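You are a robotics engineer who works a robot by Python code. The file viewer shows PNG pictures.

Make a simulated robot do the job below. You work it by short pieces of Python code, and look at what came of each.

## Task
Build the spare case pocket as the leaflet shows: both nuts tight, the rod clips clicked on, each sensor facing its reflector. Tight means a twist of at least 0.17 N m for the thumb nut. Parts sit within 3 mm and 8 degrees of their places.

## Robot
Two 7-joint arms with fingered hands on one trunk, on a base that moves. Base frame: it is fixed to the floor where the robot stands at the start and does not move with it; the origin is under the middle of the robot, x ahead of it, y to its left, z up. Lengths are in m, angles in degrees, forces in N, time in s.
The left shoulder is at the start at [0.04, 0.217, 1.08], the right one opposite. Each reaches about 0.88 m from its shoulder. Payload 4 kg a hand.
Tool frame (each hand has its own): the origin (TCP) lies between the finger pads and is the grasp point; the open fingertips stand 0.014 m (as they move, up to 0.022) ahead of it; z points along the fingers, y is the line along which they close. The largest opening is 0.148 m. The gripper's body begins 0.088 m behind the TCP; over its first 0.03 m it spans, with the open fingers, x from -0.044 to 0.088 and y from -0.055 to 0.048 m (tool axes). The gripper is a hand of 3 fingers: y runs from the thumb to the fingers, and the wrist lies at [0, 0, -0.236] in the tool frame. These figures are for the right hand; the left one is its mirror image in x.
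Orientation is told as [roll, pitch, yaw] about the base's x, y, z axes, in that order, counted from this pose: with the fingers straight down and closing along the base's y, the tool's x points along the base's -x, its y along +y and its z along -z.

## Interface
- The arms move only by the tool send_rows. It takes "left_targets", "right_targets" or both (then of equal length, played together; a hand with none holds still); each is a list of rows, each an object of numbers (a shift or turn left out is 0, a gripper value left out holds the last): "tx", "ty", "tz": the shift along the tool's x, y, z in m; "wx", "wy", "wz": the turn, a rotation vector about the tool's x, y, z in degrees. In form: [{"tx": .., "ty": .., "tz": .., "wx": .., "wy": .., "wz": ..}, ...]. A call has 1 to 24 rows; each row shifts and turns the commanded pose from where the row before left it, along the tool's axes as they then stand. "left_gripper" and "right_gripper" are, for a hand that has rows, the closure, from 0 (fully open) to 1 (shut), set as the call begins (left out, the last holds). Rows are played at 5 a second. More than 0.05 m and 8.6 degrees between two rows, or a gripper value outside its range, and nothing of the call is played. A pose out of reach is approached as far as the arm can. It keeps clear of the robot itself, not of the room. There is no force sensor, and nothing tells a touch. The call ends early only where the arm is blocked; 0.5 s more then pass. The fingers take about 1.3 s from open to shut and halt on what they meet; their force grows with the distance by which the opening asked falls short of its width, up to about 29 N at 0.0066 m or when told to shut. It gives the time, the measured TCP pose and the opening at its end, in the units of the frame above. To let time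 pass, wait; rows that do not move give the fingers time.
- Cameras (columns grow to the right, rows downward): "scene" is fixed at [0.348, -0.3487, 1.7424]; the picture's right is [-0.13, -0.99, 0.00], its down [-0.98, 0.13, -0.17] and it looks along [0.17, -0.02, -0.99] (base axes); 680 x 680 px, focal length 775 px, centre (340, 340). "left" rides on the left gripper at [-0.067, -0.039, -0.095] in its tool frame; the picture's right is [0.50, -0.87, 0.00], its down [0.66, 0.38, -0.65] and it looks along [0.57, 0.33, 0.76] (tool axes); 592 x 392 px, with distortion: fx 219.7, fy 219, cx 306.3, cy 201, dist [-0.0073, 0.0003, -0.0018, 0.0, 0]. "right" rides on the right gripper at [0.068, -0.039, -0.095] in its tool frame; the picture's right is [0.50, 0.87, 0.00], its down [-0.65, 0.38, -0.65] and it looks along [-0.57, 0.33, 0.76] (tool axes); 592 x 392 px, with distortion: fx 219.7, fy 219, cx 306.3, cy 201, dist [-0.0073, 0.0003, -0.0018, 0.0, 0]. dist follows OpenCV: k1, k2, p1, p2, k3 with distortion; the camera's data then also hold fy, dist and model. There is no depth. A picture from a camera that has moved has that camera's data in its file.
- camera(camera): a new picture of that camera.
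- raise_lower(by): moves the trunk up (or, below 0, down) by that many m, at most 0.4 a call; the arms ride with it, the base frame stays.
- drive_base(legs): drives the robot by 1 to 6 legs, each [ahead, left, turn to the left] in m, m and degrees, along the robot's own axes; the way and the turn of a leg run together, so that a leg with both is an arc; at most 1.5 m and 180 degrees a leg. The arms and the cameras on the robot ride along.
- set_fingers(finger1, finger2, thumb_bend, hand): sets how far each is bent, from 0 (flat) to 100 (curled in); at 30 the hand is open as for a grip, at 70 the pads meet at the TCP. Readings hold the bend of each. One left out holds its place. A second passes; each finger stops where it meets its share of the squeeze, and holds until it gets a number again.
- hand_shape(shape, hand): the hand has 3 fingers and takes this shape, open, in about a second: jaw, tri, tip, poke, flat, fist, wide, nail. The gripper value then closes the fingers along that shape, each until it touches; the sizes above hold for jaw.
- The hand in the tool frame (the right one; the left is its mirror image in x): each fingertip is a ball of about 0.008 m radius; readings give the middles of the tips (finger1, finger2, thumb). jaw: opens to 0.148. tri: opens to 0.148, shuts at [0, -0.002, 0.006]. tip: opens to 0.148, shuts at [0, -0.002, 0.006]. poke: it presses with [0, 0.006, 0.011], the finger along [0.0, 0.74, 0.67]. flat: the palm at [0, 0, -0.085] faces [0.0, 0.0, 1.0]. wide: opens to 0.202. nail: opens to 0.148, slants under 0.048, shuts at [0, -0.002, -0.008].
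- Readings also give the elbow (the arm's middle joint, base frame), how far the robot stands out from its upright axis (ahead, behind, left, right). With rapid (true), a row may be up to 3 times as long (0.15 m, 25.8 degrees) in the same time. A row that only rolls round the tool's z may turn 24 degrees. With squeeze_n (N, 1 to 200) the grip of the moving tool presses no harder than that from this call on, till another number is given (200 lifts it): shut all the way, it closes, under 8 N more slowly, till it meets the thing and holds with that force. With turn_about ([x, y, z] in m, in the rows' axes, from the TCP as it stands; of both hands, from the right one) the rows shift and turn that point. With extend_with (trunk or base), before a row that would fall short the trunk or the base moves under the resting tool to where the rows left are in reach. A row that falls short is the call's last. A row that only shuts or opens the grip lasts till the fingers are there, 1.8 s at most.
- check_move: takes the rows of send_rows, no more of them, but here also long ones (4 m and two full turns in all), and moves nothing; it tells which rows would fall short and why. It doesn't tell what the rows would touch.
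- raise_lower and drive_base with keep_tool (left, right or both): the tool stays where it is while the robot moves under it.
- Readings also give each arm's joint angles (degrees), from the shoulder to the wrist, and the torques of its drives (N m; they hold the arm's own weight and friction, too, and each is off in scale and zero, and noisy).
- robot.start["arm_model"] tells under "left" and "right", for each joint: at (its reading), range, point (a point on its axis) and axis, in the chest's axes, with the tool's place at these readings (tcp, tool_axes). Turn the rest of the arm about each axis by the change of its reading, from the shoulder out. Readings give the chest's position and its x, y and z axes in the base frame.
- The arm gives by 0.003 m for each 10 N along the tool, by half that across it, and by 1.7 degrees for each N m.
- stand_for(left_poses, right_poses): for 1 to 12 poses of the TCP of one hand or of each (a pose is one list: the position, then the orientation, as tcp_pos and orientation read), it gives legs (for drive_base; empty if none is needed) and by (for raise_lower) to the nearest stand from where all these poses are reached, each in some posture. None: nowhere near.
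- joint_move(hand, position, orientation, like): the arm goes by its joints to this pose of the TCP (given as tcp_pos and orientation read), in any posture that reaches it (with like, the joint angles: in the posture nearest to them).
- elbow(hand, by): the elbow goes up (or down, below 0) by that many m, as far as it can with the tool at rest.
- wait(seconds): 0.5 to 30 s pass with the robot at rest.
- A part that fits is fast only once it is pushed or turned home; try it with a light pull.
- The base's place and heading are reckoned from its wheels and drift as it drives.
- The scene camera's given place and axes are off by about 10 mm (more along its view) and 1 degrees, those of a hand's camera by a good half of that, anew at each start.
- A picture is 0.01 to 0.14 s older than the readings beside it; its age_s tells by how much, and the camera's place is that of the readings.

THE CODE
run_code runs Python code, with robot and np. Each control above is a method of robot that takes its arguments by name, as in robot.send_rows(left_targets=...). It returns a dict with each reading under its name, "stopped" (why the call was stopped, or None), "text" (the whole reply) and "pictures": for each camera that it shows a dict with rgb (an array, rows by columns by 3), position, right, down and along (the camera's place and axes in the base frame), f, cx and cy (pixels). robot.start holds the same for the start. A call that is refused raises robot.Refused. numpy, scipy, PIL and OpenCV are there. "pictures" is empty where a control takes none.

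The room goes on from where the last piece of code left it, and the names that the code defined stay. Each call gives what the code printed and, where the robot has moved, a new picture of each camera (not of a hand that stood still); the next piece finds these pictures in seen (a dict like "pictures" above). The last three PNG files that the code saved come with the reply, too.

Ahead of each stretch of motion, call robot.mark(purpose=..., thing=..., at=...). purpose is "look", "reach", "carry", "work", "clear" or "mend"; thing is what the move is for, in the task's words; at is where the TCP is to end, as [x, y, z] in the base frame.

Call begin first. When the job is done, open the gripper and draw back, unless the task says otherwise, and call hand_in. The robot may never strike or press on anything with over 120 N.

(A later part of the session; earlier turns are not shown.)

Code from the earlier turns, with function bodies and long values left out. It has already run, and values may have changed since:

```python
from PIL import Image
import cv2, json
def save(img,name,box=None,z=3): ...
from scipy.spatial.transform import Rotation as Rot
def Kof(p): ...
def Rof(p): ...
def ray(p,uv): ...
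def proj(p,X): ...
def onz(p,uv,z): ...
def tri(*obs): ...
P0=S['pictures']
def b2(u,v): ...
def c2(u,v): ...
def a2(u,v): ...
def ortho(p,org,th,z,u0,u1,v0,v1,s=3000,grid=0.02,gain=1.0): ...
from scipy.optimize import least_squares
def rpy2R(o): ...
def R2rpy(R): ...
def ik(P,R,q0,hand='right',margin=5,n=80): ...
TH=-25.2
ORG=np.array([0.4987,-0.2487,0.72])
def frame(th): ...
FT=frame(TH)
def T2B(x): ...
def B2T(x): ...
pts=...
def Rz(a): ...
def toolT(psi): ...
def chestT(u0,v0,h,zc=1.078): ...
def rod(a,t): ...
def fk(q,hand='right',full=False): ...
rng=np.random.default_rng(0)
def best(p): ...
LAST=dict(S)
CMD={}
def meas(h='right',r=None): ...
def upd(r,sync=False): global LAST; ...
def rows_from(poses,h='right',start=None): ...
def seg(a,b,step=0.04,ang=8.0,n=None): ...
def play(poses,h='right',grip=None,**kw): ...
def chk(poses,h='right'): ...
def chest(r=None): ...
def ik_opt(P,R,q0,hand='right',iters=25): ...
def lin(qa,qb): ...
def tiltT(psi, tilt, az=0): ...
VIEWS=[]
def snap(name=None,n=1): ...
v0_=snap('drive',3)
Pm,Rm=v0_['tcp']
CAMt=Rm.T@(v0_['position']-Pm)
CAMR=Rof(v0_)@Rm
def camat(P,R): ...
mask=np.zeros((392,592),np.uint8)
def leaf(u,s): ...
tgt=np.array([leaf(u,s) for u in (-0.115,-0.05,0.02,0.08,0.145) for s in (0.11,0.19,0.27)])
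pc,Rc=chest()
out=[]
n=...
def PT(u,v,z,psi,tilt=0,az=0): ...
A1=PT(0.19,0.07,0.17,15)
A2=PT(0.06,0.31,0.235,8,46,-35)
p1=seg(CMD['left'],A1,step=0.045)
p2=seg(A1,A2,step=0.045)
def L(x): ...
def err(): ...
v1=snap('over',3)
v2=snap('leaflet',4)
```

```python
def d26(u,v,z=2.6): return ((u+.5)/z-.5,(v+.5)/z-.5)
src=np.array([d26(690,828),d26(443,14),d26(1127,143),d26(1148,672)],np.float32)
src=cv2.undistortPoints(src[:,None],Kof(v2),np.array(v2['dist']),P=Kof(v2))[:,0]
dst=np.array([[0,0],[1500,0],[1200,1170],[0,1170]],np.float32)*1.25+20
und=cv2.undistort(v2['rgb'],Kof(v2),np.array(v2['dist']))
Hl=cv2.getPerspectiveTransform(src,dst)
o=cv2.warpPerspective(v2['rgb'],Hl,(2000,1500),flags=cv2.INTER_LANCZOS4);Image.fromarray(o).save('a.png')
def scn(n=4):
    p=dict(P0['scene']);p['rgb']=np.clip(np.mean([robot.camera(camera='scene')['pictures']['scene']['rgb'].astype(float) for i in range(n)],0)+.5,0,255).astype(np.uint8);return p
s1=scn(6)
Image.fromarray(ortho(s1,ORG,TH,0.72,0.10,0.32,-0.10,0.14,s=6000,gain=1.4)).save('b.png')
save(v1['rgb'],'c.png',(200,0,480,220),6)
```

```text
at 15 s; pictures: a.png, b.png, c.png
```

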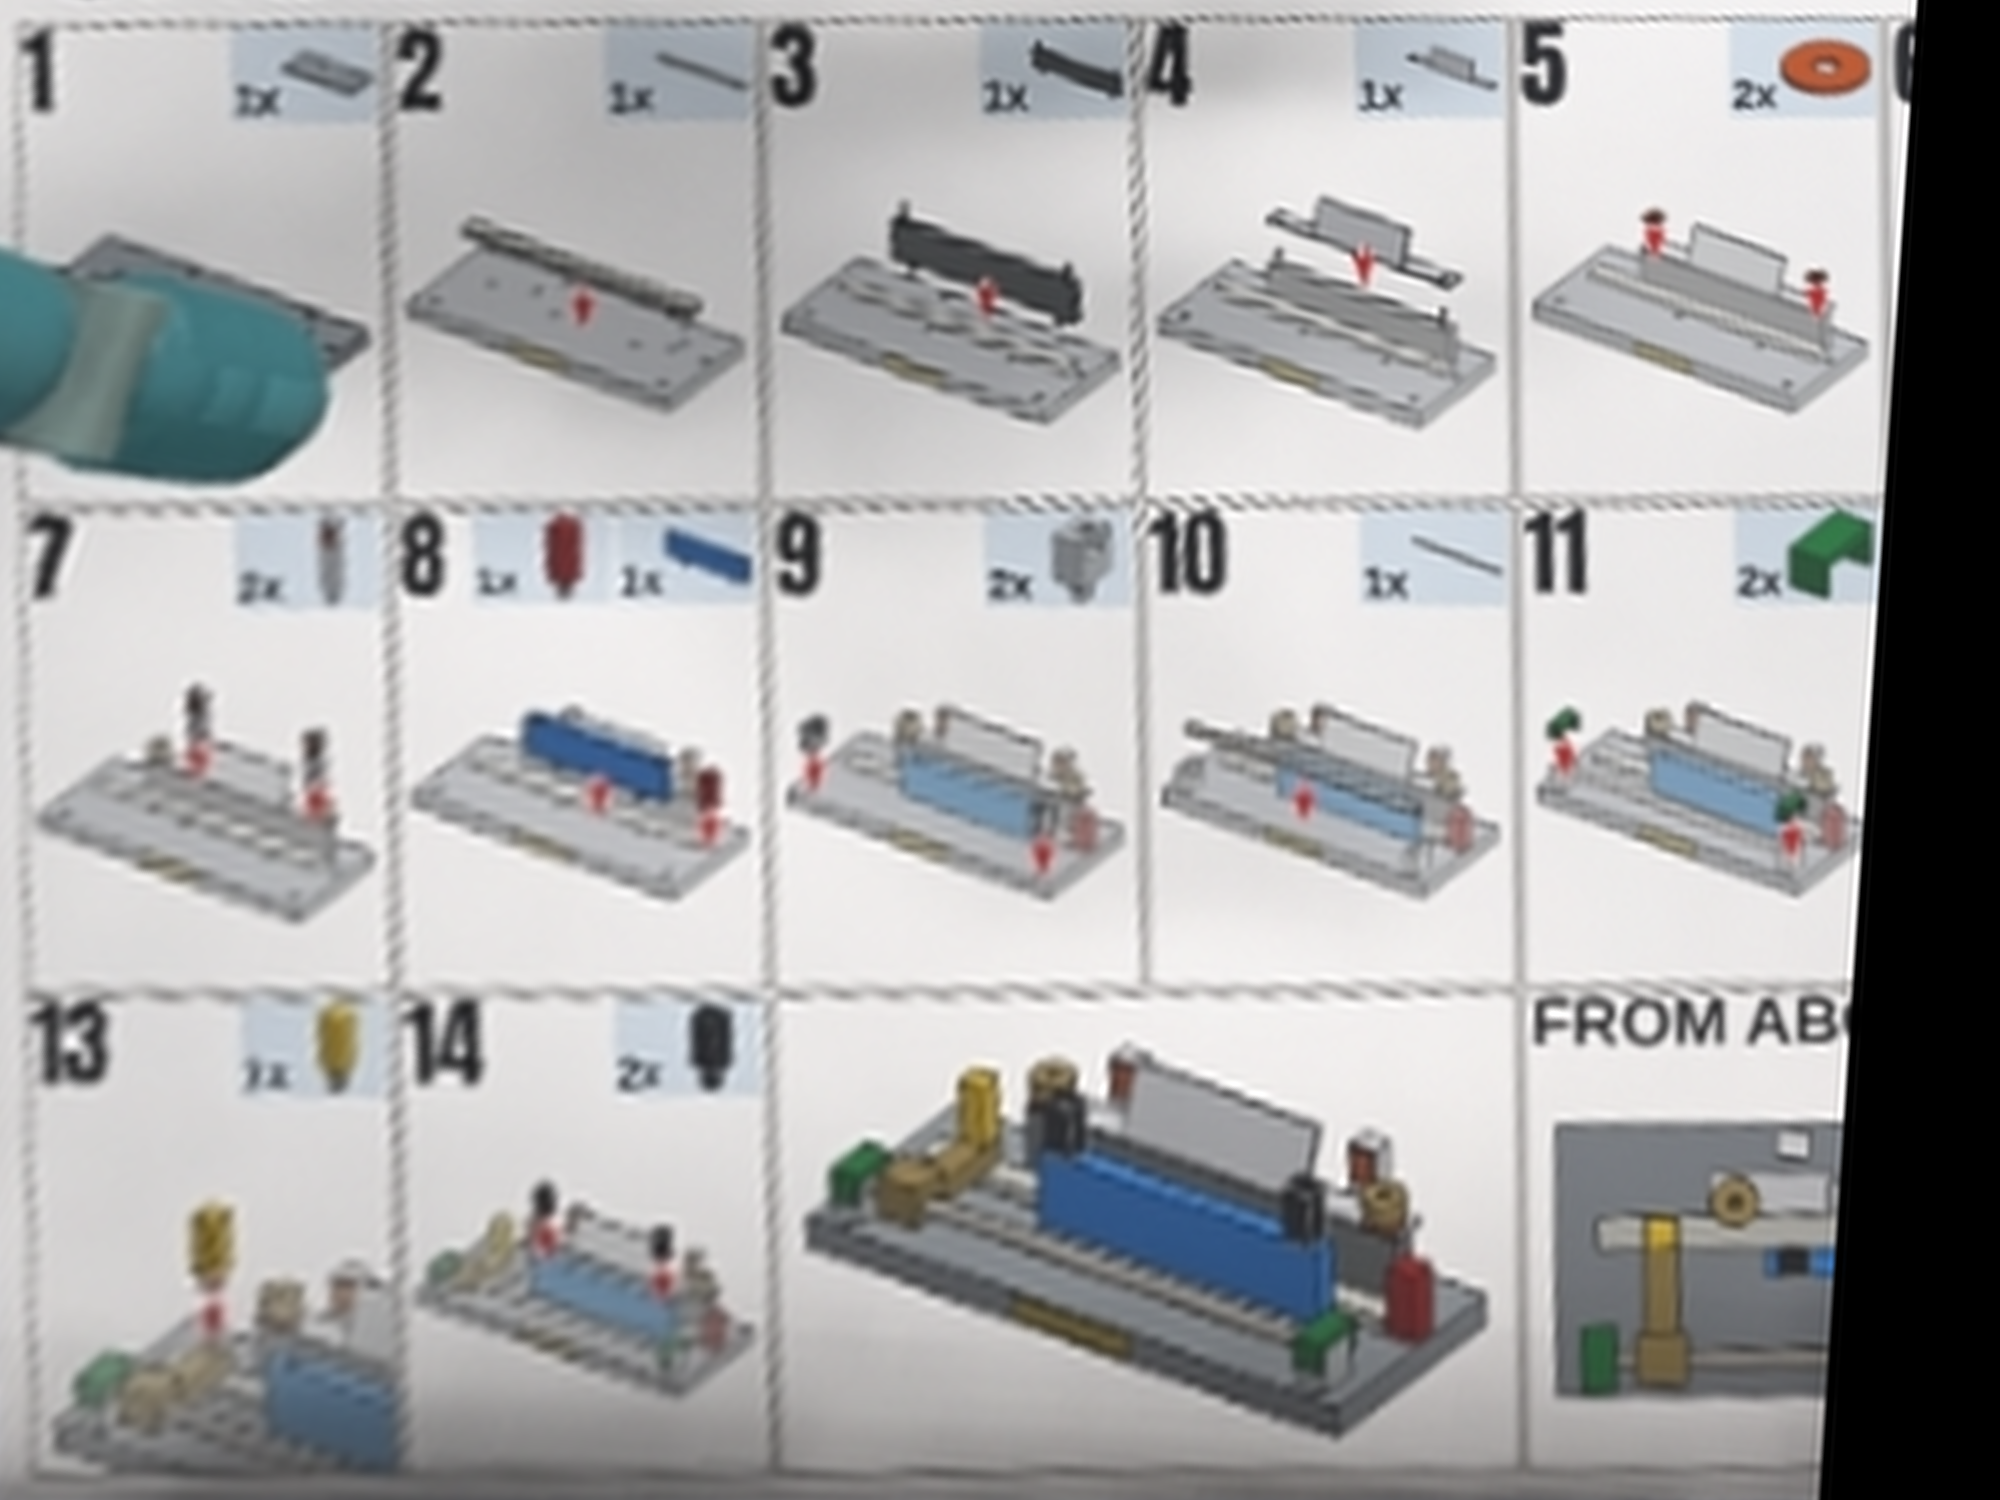

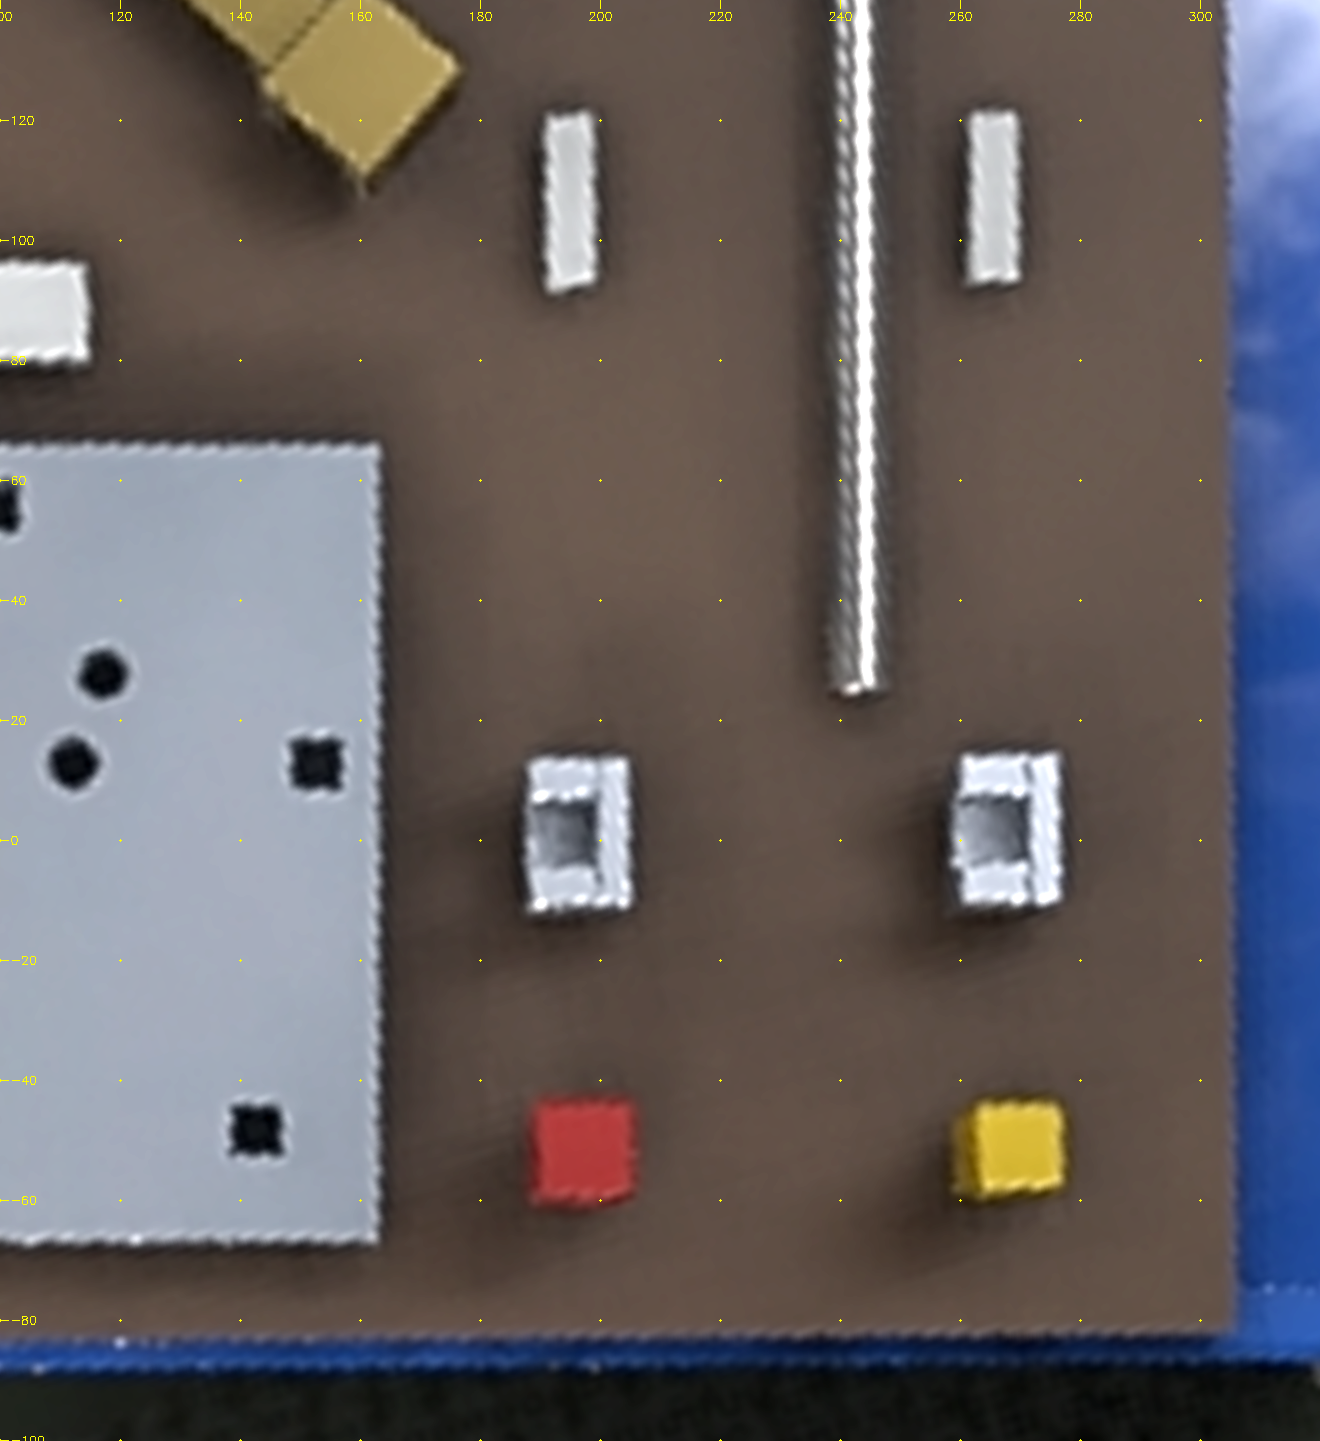

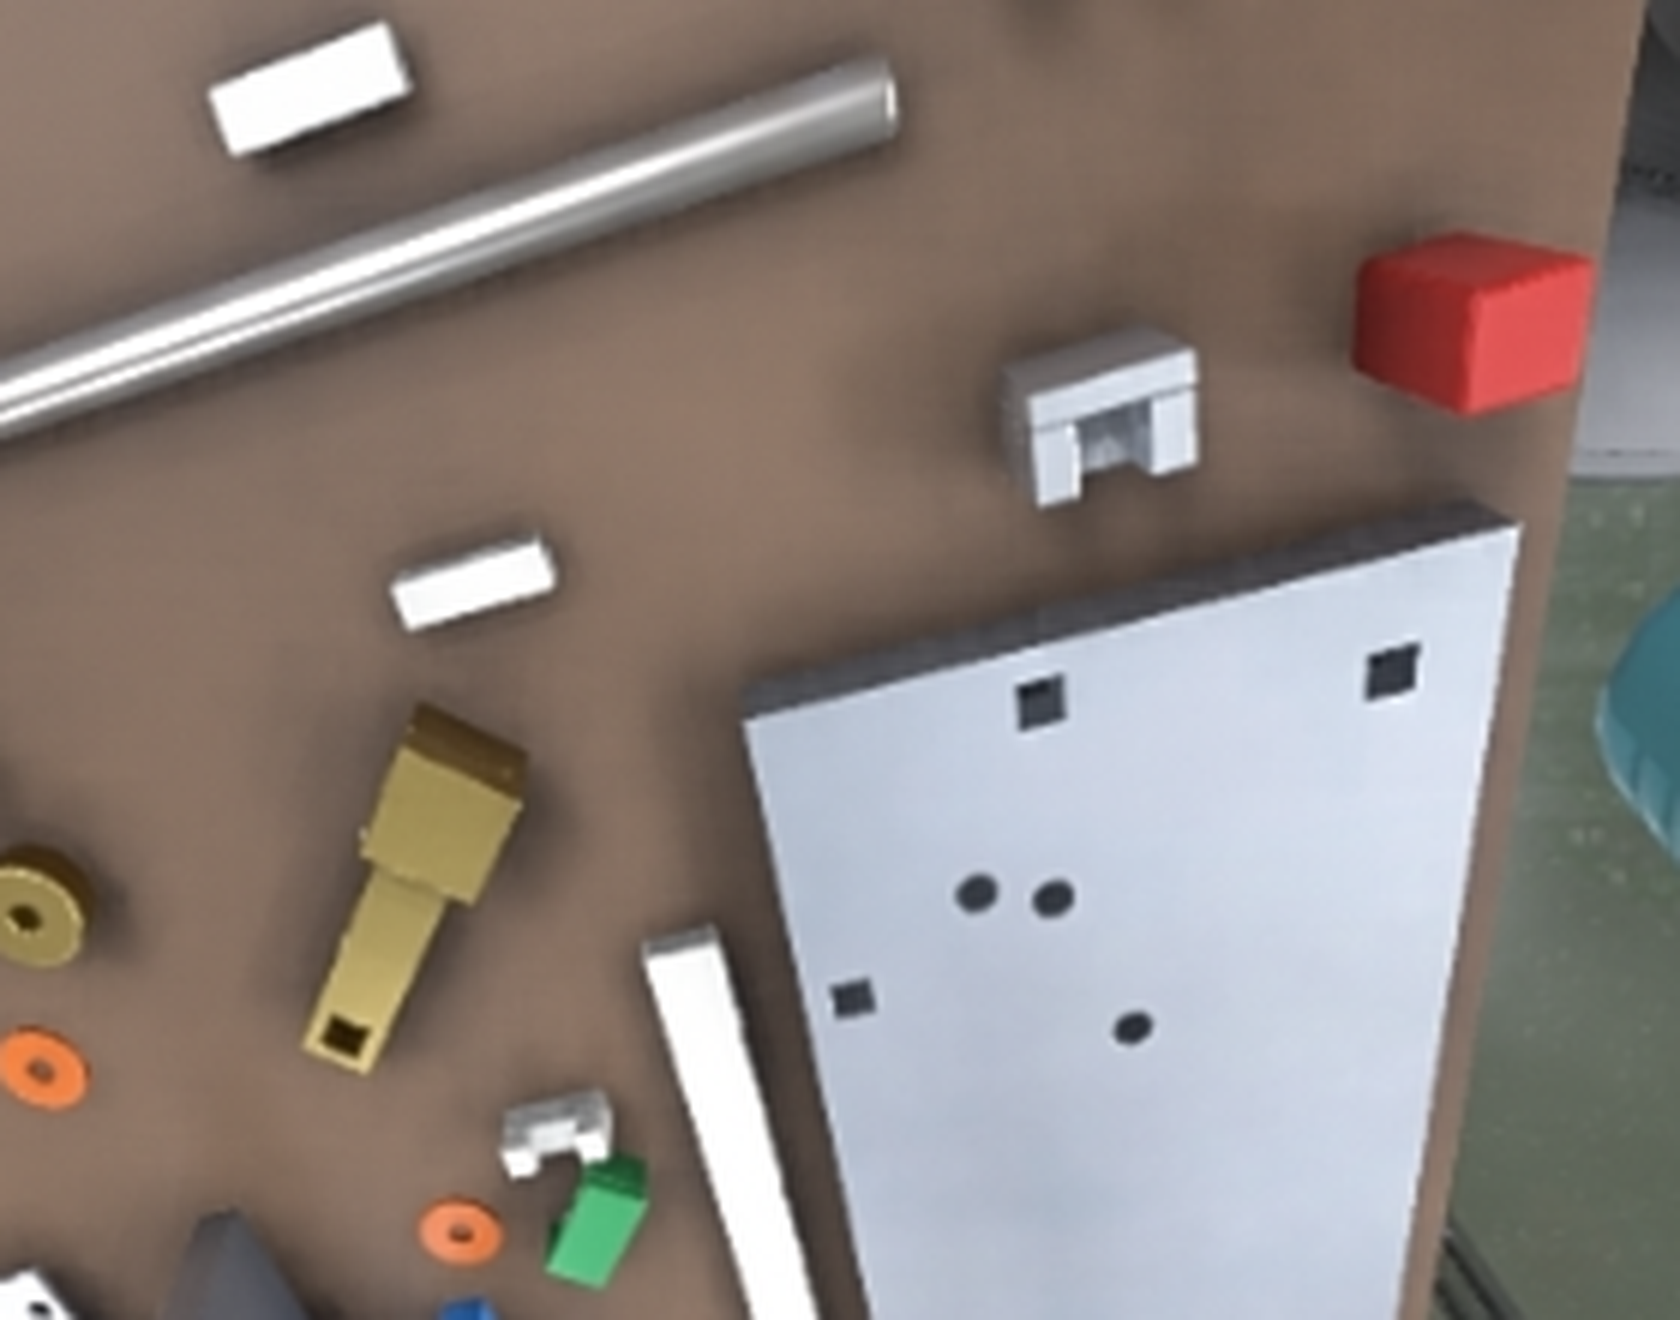

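```python
B1=PT(0.07,0.09,0.14,60);B2=PT(0.02,0.07,0.115,120);B3=PT(-0.0265,0.087,0.085,180)
p1=seg(CMD['left'],B1,step=0.045,ang=8.5);p2=seg(B1,B2,ang=8.58);p3=seg(B2,B3,ang=8.58)
print(len(p1),len(p2),len(p3));t=chk(p1+p2+p3,'left');print(t)
if 'every row is in reach' in t:
    robot.mark(purpose='reach',thing='white strip',at=L(T2B([-0.0265,0.087,0.0])))
    play(p1,'left');err();v3=snap('b1',3)
    play(p2,'left');err();v4=snap('b2',3)
    play(p3,'left');err();v5=snap('b3',3)
    save(v3['rgb'],'a.png',None,2.6);save(v4['rgb'],'b.png',None,2.6);save(v5['rgb'],'c.png',None,2.6)
```

```text
9 7 7
every row is in reach
left fingertips at the last pose, as now bent (base frame): [[0.583, -0.181, 0.797], [0.522, -0.309, 0.798], [0.664, -0.298, 0.798]]
tcpT [ 71.4  90.3 139. ] meas-cmd [ 1.4  0.3 -1. ] rot [ 0.21 -0.24 -0.2 ] w 0.1476 q [99.6, 76.0, -112.2, 117.9, -121.6, 92.1, -77.9] chest [0.0002, -0.2937, 1.1509] t 18.0
tcpT [ 21.3  72.2 112.4] meas-cmd [ 1.3  2.2 -2.6] rot [ 0.01 -0.22 -0.2 ] w 0.1476 q [91.1, 84.3, -107.4, 119.9, -124.9, 90.1, -22.5] chest [0.0001, -0.2933, 1.1509] t 19.9
tcpT [-26.4  88.3  83. ] meas-cmd [ 0.1  1.3 -2. ] rot [ 0.   0.  -0.1] w 0.1476 q [83.1, 87.3, -104.4, 112.5, -123.0, 83.4, 30.4] chest [0.0002, -0.2932, 1.1509] t 21.8
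at 22 s; pictures: scene, left, a.png, b.png, c.png
```

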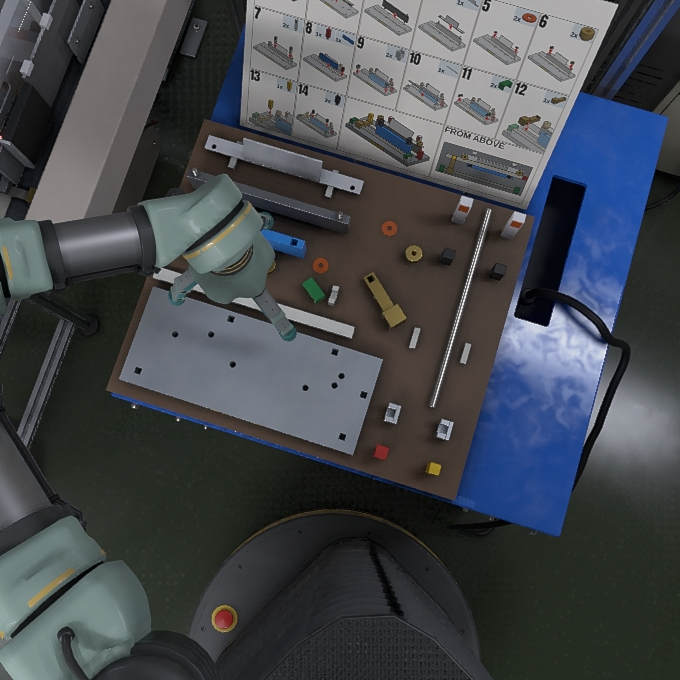

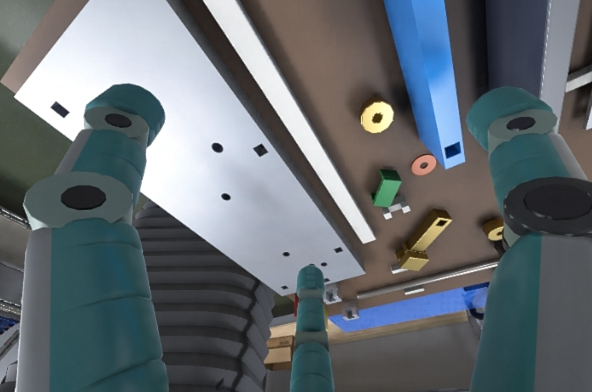

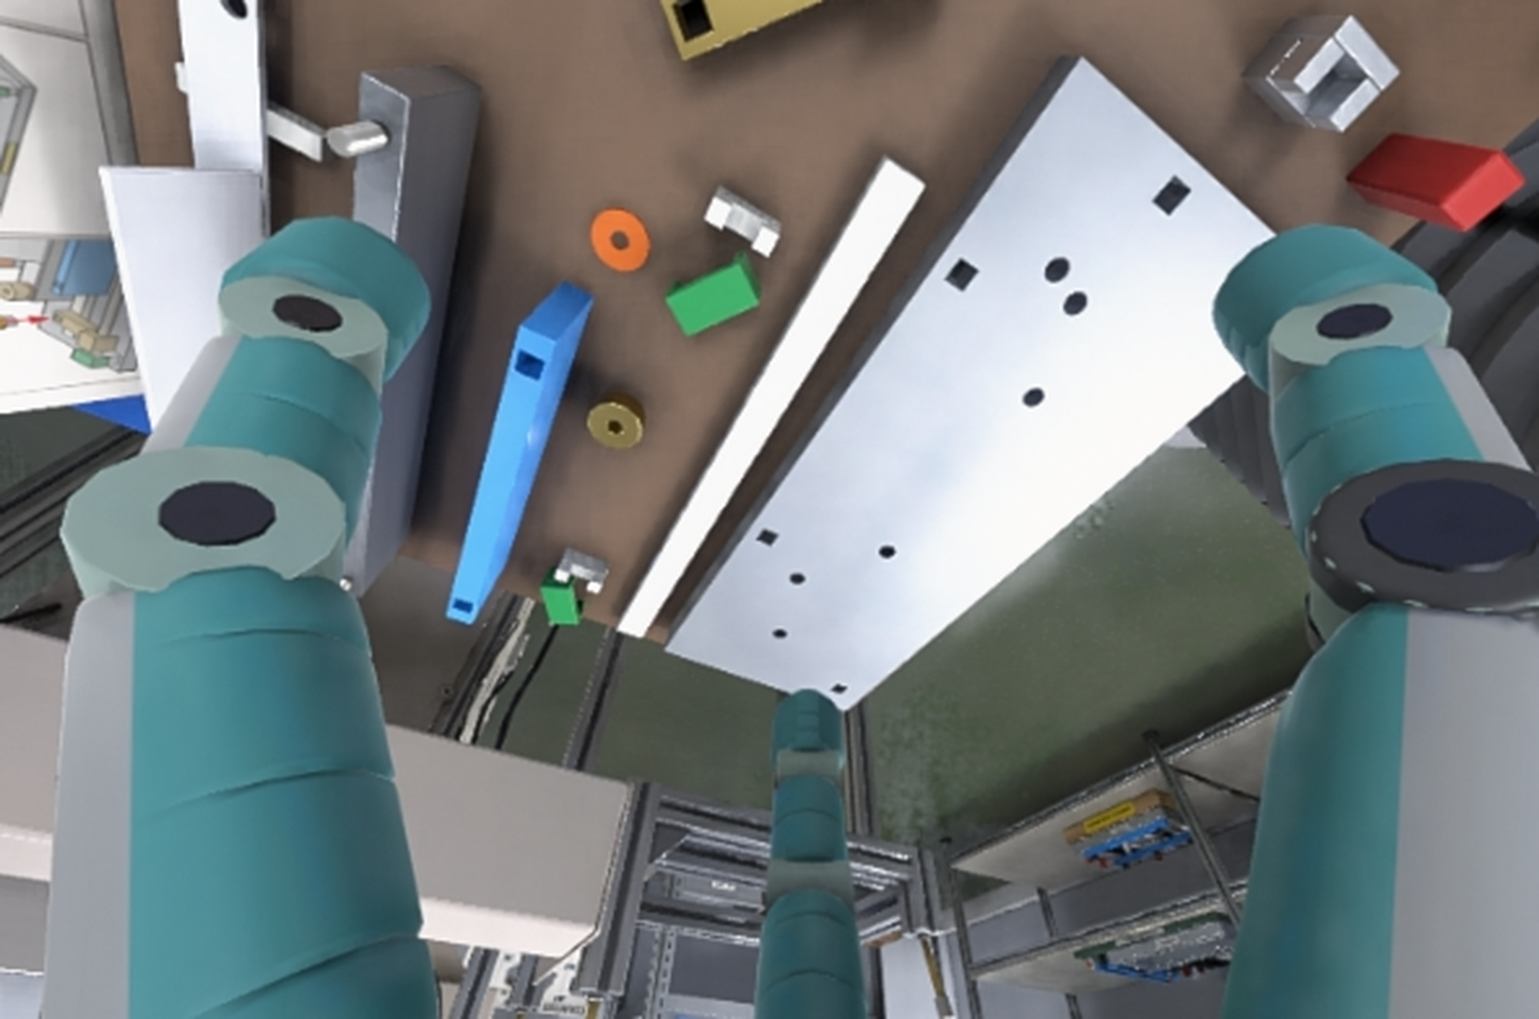

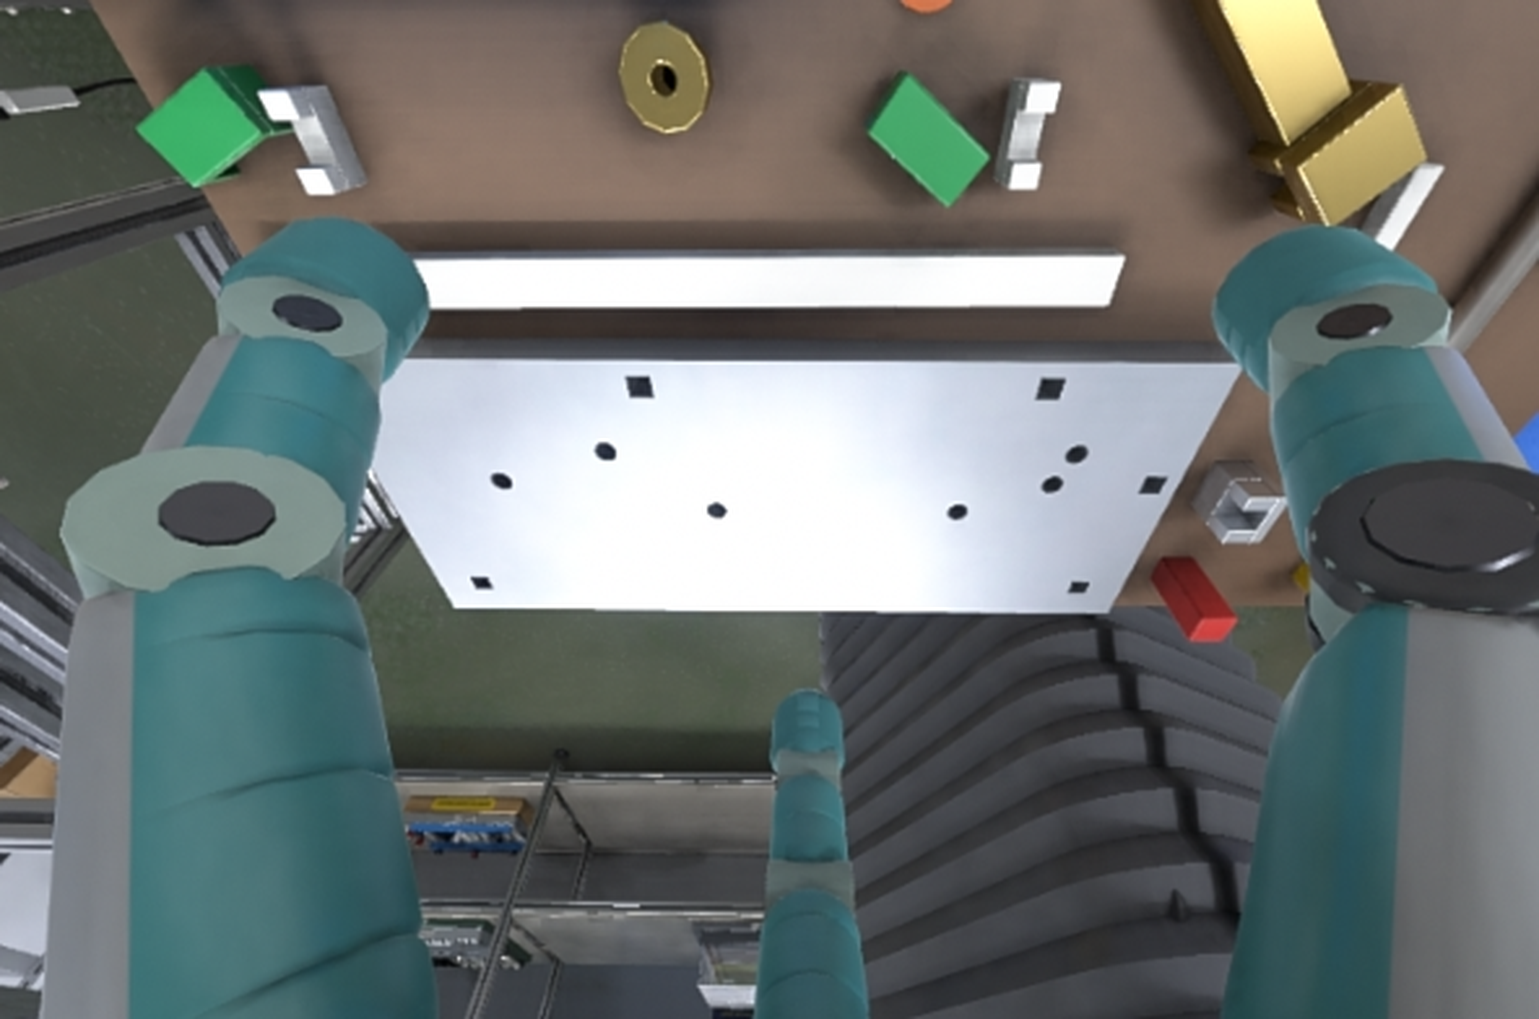

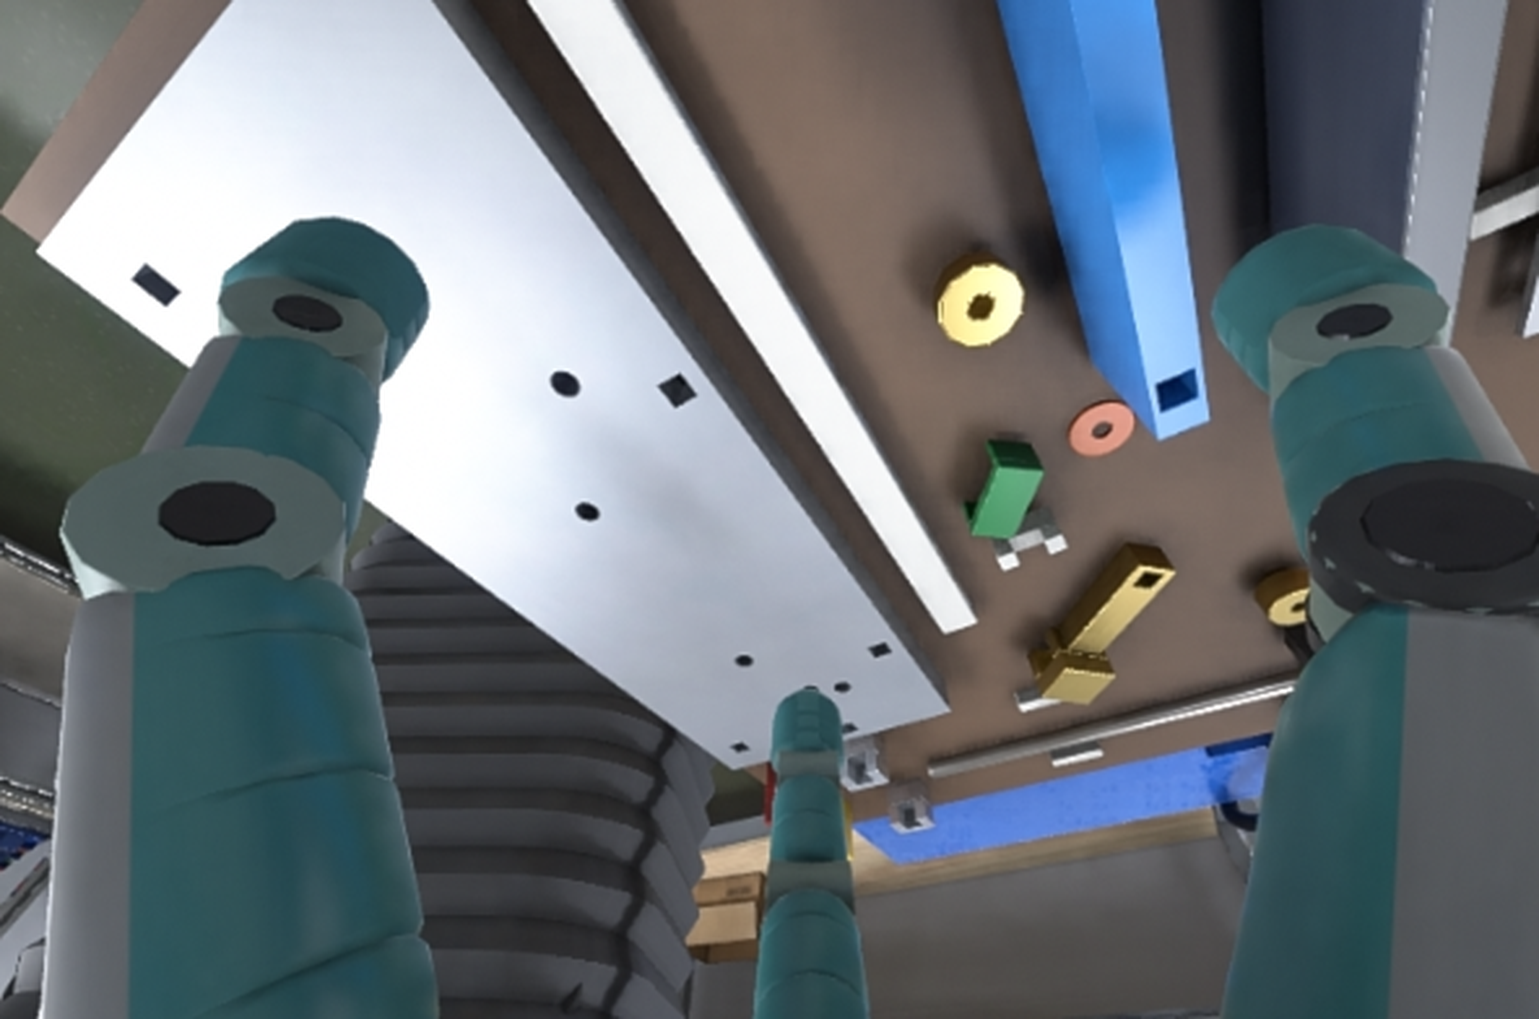

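```python
from scipy import ndimage as ndi
HN=list('ABCDEFGHIJK')
H0=dict(A=(-112,13),B=(112,13),C=(-66,28),D=(117,28),E=(-25,-2),F=(77,-2),G=(-48,56),H=(99,56),I=(152,13),J=(-143,-48),K=(143,-48))
def blob(img,uv,rad=9,lo=0.35,hi=0.85):
    g=img.astype(float).mean(2);x,y=int(round(uv[0])),int(round(uv[1]))
    if x<rad or y<rad or x>=g.shape[1]-rad or y>=g.shape[0]-rad:return None
    w=g[y-rad:y+rad+1,x-rad:x+rad+1];w=cv2.resize(w,None,fx=4,fy=4,interpolation=cv2.INTER_CUBIC)
    c=w.shape[0]//2;core=w[c-8:c+8,c-8:c+8];j=np.unravel_index(core.argmin(),core.shape);j=(j[0]+c-8,j[1]+c-8)
    bg0=np.percentile(w,75);fg=core.min()
    lab,n=ndi.label(w<fg+(bg0-fg)*0.6);m=lab==lab[j]
    if lab[j]==0 or m[0].any() or m[-1].any() or m[:,0].any() or m[:,-1].any():return None
    d1=ndi.binary_dilation(m,iterations=5);ring=ndi.binary_dilation(d1,iterations=3)&~d1
    bg=np.median(w[ring]);t=(w-fg)/(bg-fg);wt=np.clip((hi-t)/(hi-lo),0,1)*d1
    cy,cx=ndi.center_of_mass(wt)
    return np.array([x-rad+(cx+.5)/4-.5,y-rad+(cy+.5)/4-.5])
seeds={'over':dict(I=(970,303),K=(1122,290),D=(943,386),B=(976,389),H=(889,432),F=(1011,445),E=(1013,580),G=(923,618),C=(968,629),A=(994,665),J=(1081,677)),
'b1':dict(I=(1171,194),H=(961,273),D=(1057,269),B=(1075,302),F=(1033,396),G=(766,537),C=(797,578),A=(779,633),E=(887,551)),
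'b2':dict(G=(639,387),H=(1050,388),C=(605,451),D=(1076,453),A=(501,481),B=(1051,484),E=(716,510),F=(957,511),I=(1153,484),J=(481,582),K=(1078,587)),
'b3':dict(J=(156,285),C=(565,383),G=(677,390),E=(587,511),F=(744,660),H=(879,650),D=(842,687),K=(739,747))}
for v in VIEWS:
    v['obs']={}
    for k,uv in seeds.get(v['name'],{}).items():
        b=blob(v['rgb'],d26(*uv),13 if k=='J' and v['name']=='b3' else 10)
        if b is not None:v['obs'][k]=b
s1['obs']={k:blob(s1['rgb'],proj(s1,T2B([H0[k][0]/1e3,H0[k][1]/1e3,0])),7) for k in HN}
for k,uv in dict(K=(272,141),I=(248,123),D=(233,132),B=(239,134),H=(220,132),F=(240,151),E=(226,186),G=(200,180),C=(209,189),A=(210,201),J=(224,219)).items():
    b=blob(v0_['rgb'],uv,5)
    if b is not None:v0_['obs'][k]=b
print([(v['name'],len(v['obs'])) for v in VIEWS])
def fastproj(p,pos,Rw,X):
    Xc=(X-pos)@Rw.T;x=Xc[:,0]/Xc[:,2];y=Xc[:,1]/Xc[:,2]
    k1,k2,p1,p2,k3=p.get('dist',np.zeros(5));r2=x*x+y*y;f=1+k1*r2+k2*r2*r2
    return np.c_[p['f']*(x*f+2*p1*x*y+p2*(r2+2*x*x))+p['cx'],p.get('fy',p['f'])*(y*f+p1*(r2+2*y*y)+2*p2*x*y)+p['cy']]
def rv(w):return Rot.from_rotvec(w).as_matrix()
def BA(vs,sp=0.0006,sr=0.1,verbose=True,pp=0.5):
    nv=len(vs)
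    def unpack(x):
        he=x[:6];sc_=x[6:12];z=x[12];hp=x[13:35].reshape(11,2);tl=x[35:37];pv=x[37:37+6*nv].reshape(nv,6);return he,sc_,z,hp,tl,pv,x[-2:]
    def res(x):
        he,sc_,z,hp,tl,pv,c=unpack(x);X={k:T2B([hp[i,0],hp[i,1],z+tl@hp[i]]) for i,k in enumerate(HN)};r=[]
        for v,d in zip(vs,pv):
            R=v['tcp'][1];P=v['tcp'][0]
            # camera as given -> with mount error -> with reading error (about the tcp)
            pos=v['pos0']+R@he[:3];Rw=rv(he[3:])@v['R0']
            D=rv(d[3:]);pos=P+D@(pos-P)+d[:3];Rw=Rw@D.T
            ks=list(v['obs']);r.append(((fastproj(v,pos,Rw,np.array([X[k] for k in ks]))+c-np.array([v['obs'][k] for k in ks]))/0.12).ravel())
        r.append(((fastproj(s1,s1['position']+sc_[:3],rv(sc_[3:])@Rof(P0['scene']),np.array([X[k] for k in HN]))+c-np.array([s1['obs'][k] for k in HN]))/0.12).ravel())
        n=sum(len(a) for a in r)
        r+=[he[:3]/0.006,he[3:]/np.radians(0.6),sc_[:3]/0.015,sc_[3:]/np.radians(1.2),(pv[:,:3]/sp).ravel(),(pv[:,3:]/np.radians(sr)).ravel(),tl/0.003,(c+0.25)/pp]
        res.n=n;return np.concatenate(r)
    x0=np.r_[np.zeros(13),np.array([H0[k] for k in HN]).ravel()/1e3,np.zeros(2+6*nv+2)]
    o=least_squares(res,x0,x_scale=1e-3,loss='soft_l1',f_scale=2.5);he,sc_,z,hp,tl,pv,c=unpack(o.x)
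    sd=np.sqrt(np.diag(np.linalg.inv(o.jac.T@o.jac)))
    if verbose:
        print('rms px',np.sqrt(np.mean(o.fun[:res.n]**2))*0.12,'max',np.abs(o.fun[:res.n]).max()*.12,'c',c)
        print('he',he[:3]*1e3,np.degrees(he[3:]),'sd',sd[:3]*1e3,np.degrees(sd[3:6]));print('scene',sc_[:3]*1e3,np.degrees(sc_[3:]));print('z',z*1e3,sd[12]*1e3,'tilt',np.degrees(tl))
        print({k:tuple(np.round(hp[i]*1e3,1).tolist()) for i,k in enumerate(HN)})
        for v,d in zip(vs,pv):print(v['name'],(d[:3]@FT*1e3).round(2),(np.degrees(d[3:])@FT).round(2),'meas-cmd',((v['tcp'][0]-v['cmd'][0])@FT*1e3).round(1))
    return unpack(o.x)
sol=BA([v for v in VIEWS if len(v['obs'])>3])
```

```text
[('drive', 10), ('over', 11), ('leaflet', 0), ('b1', 9), ('b2', 11), ('b3', 8)]
rms px 0.03542750098475836 max 0.09617555274672895 c [-0.2747 -0.3829]
he [2.1813 4.7772 1.4959] [0.0391 0.3745 0.6099] sd [0.6199 0.6633 5.6393] [0.0963 0.1357 0.1536]
scene [ 0.7239 -3.6645  8.426 ] [ 0.2836 -0.024   0.0211]
z 23.172448060187843 5.6968391150330575 tilt [-0.0448  0.0354]
{'A': (-102.5, 8.5), 'B': (118.2, 8.5), 'C': (-57.3, 23.0), 'D': (123.2, 23.0), 'E': (-17.2, -6.0), 'F': (83.1, -6.1), 'G': (-39.2, 50.6), 'H': (105.2, 50.6), 'I': (158.3, 8.4), 'J': (-132.5, -51.6), 'K': (148.3, -51.7)}
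drive [-0.09 -0.17  0.17] [-0.04  0.01 -0.02] meas-cmd [0. 0. 0.]
over [-0.29  0.29 -0.19] [ 0.03  0.01 -0.03] meas-cmd [-2.8 -0.7 -0.4]
b1 [ 0.41 -0.11  0.45] [-0.02 -0.04 -0.08] meas-cmd [ 1.4  0.3 -1. ]
b2 [ 0.03  0.26 -1.18] [0.05 0.05 0.09] meas-cmd [ 1.3  2.2 -2.6]
b3 [-0.06 -0.26  0.53] [-0.03 -0.02  0.05] meas-cmd [ 0.1  1.3 -2. ]
at 22 s; pictures: none, as the robot has not moved
```

```python
def orange(img,uv,rad=26):
    x,y=int(round(uv[0])),int(round(uv[1]))
    x0,y0=max(0,x-rad),max(0,y-rad);w=img[y0:y+rad+1,x0:x+rad+1].astype(np.float32);w=cv2.resize(w,None,fx=4,fy=4,interpolation=cv2.INTER_CUBIC)
    g=w[...,0];c=(int((y-y0+.5)*4),int((x-x0+.5)*4));rb=w[...,0]-w[...,2]
    lab,n=ndi.label(ndi.binary_fill_holes(rb>0.5*(rb.max()+np.median(rb))));
    if lab[c]==0:return None
    m=lab==lab[c];ring=ndi.binary_dilation(m,iterations=10)&~ndi.binary_dilation(m,iterations=6)
    thr=0.5*(np.median(g[m])+np.median(g[ring]));m2=ndi.binary_fill_holes((g>thr)&ndi.binary_dilation(m,iterations=6))
    cy,cx=ndi.center_of_mass(m2);return np.array([x0+(cx+.5)/4-.5,y0+(cy+.5)/4-.5])
for v in VIEWS+[s1]:v['free']={}
v1['free']={'w1':orange(v1['rgb'],d26(537,463),14),'w2':orange(v1['rgb'],d26(719,534),14)}
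v2['free']={'w1':orange(v2['rgb'],d26(1416,126))}
v3['free']={'w2':orange(v3['rgb'],d26(620,240),20)}
v5['free']={'w2':orange(v5['rgb'],d26(1102,429),18)}
v0_['free']={'w1':orange(v0_['rgb'],(123,66),12)}
s1['free']={'w1':orange(s1['rgb'],(389,228),12),'w2':orange(s1['rgb'],(320,265),12)}
def corner(img,uv,w=3):
    g=cv2.cvtColor(img,cv2.COLOR_RGB2GRAY).astype(np.float32);c=cv2.cornerSubPix(g,np.array([[uv]],np.float32),(w,w),(-1,-1),(3,40,0.001));return c[0,0].astype(float)
# corners of the grey FROM ABOVE panel and the guide's left hole
v2['free'].update(fa1=corner(v2['rgb'],d26(996,144)),fa2=corner(v2['rgb'],d26(1097,131)),gh=blob(v2['rgb'],d26(1259,760),7))
s1['free'].update(fa1=corner(s1['rgb'],a2(857,567)),fa2=corner(s1['rgb'],a2(821,686)),gh=blob(s1['rgb'],b2(342,109),6))
print([(v.get('name'),v['free']) for v in VIEWS+[s1]])
NOM=dict(A=(-110,13),B=(110,13),C=(-65,27.5),D=(115,27.5),E=(-25,-1.5),F=(75,-1.5),G=(-47,55),H=(97,55),I=(150,13),J=(-140,-47),K=(140,-47))
F0=dict(w1=(0.123,0.233,0.01),w2=(0.05,0.155,0.01),fa1=(0.155,0.35,0.06),fa2=(0.155,0.32,0.02),gh=(-0.14,0.27,0.03))
def BA2(vs,sp=0.0005,sr=0.08):
    nv=len(vs);FN=list(F0)
    def unpack(x):return x[:6],x[6:12],x[12:16],x[16:16+3*len(FN)].reshape(-1,3),x[16+3*len(FN):-2].reshape(nv,6),x[-2:]
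    def res(x):
        he,sc_,pl,fp,pv,c=unpack(x);Fp=frame(TH+np.degrees(pl[3]))
        X={k:ORG+pl[:3]+Fp@np.array([NOM[k][0]/1e3,NOM[k][1]/1e3,0]) for k in HN};X.update({k:T2B(fp[i]) for i,k in enumerate(FN)});r=[]
        for v,d in list(zip(vs,pv))+[(s1,None)]:
            if d is None:pos,Rw=P0['scene']['position']+sc_[:3],rv(sc_[3:])@Rof(P0['scene'])
            else:
                P,R=v['tcp'];pos=v['pos0']+R@he[:3];Rw=rv(he[3:])@v['R0'];D=rv(d[3:]);pos=P+D@(pos-P)+d[:3];Rw=Rw@D.T
            for o,sg in ((v['obs'],0.07),(v.get('free',{}),0.25)):
                ks=[k for k in o if o[k] is not None]
                if ks:r.append(((fastproj(v,pos,Rw,np.array([X[k] for k in ks]))+c-np.array([o[k] for k in ks]))/sg).ravel())
        res.n=sum(len(a) for a in r)
        r+=[he[:3]/0.006,he[3:]/np.radians(0.6),sc_[:3]/0.015,sc_[3:]/np.radians(1.2),(pv[:,:3]/sp).ravel(),(pv[:,3:]/np.radians(sr)).ravel(),(c+0.25)/0.5]
        return np.concatenate(r)
    x0=np.r_[np.zeros(12),FT@[0.008,-0.004,0.023],0,np.array([F0[k] for k in FN]).ravel(),np.zeros(6*nv+2)]
    o=least_squares(res,x0,x_scale=1e-3,loss='soft_l1',f_scale=2.5);he,sc_,pl,fp,pv,c=unpack(o.x);sd=np.sqrt(np.diag(np.linalg.inv(o.jac.T@o.jac)))
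    print('rms',np.sqrt(np.mean(o.fun[:res.n]**2)),'max',np.abs(o.fun[:res.n]).max(),'c',c,sd[-2:])
    print('he',he[:3]*1e3,np.degrees(he[3:]),'sd',sd[:3]*1e3,np.degrees(sd[3:6]));print('scene',sc_[:3]*1e3,np.degrees(sc_[3:]));print('plate',pl[:3]@FT*1e3,np.degrees(pl[3]),sd[12:15]*1e3);print(fp*1e3)
    for v,d in zip(vs,pv):print(v['name'],(d[:3]@FT*1e3).round(2),(np.degrees(d[3:])@FT).round(2),'meas-cmd',((v['tcp'][0]-v['cmd'][0])@FT*1e3).round(1))
    return unpack(o.x)
sol=BA2(VIEWS)
he=sol[0];c=dict(v5);c['position']=v5['pos0']+v5['tcp'][1]@he[:3];Rw=rv(he[3:])@v5['R0'];c['right'],c['down'],c['along']=Rw
im=np.array(Image.fromarray(v5['rgb']).resize((592*3,392*3),Image.LANCZOS))
sph=rng.normal(size=(3000,3));sph/=np.linalg.norm(sph,axis=1)[:,None]
for t in [(-0.071,0.041,0.006),(0.071,0.041,0.006),(0,-0.082,0.006)]:
    q=proj(c,v5['tcp'][0]+(np.array(t)+0.008*sph)@v5['tcp'][1].T)+sol[-1]
    cv2.polylines(im,[cv2.convexHull(((q+.5)*3-.5).astype(np.int32))],True,(255,0,0),1)
Image.fromarray(im[150:950]).save('a.png')
```

```text
[('drive', {'w1': array([122.4708,  66.1984])}), ('over', {'w1': array([206.3063, 177.9086]), 'w2': array([276.0509, 205.0788])}), ('leaflet', {'w1': array([544.6203,  47.6934]), 'fa1': array([382.9412,  55.5331]), 'fa2': array([421.4703,  50.2433]), 'gh': array([484.186 , 292.1917])}), ('b1', {'w2': array([237.9214,  91.7783])}), ('b2', {}), ('b3', {'w2': array([423.576 , 164.7214])}), (None, {'w1': array([388.9185, 227.9269]), 'w2': array([320.2784, 265.0215]), 'fa1': array([443.6176, 141.2414]), 'fa2': array([433.9413, 169.5223]), 'gh': None})]
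rms 0.5152831950207775 max 1.4913862348781288 c [-0.2646 -0.3995] [0.1717 0.23  ]
he [2.7236 5.0663 9.3859] [0.0233 0.3542 0.5961] sd [0.304  0.4331 1.1619] [0.0611 0.0778 0.0867]
scene [ 2.3136 -1.6511 -1.1334] [ 0.3487 -0.1457  0.0368]
plate [ 8.2053 -4.6522 15.9331] -0.012706773515141132 [0.3379 0.2986 1.1789]
[[ 123.1505  237.7825    0.4307]
 [  49.7468  159.8774   -0.2069]
 [ 158.288   359.7284   47.247 ]
 [ 157.489   334.2666    7.73  ]
 [-519.0384  341.7253 -482.3924]]
drive [-0.51  0.09  0.04] [-0.03 -0.03 -0.02] meas-cmd [0. 0. 0.]
over [-0.28  0.03 -0.2 ] [ 0.01 -0.02 -0.03] meas-cmd [-2.8 -0.7 -0.4]
leaflet [ 0.03  0.15 -0.16] [ 0.02  0.   -0.  ] meas-cmd [-3.4  1.2  0.3]
b1 [ 0.7  -0.24  0.56] [-0.01 -0.07 -0.08] meas-cmd [ 1.4  0.3 -1. ]
b2 [ 0.16  0.36 -1.07] [0.01 0.02 0.1 ] meas-cmd [ 1.3  2.2 -2.6]
b3 [-0.07 -0.42  0.71] [-0.08 -0.05  0.06] meas-cmd [ 0.1  1.3 -2. ]
at 22 s; pictures: a.png
```

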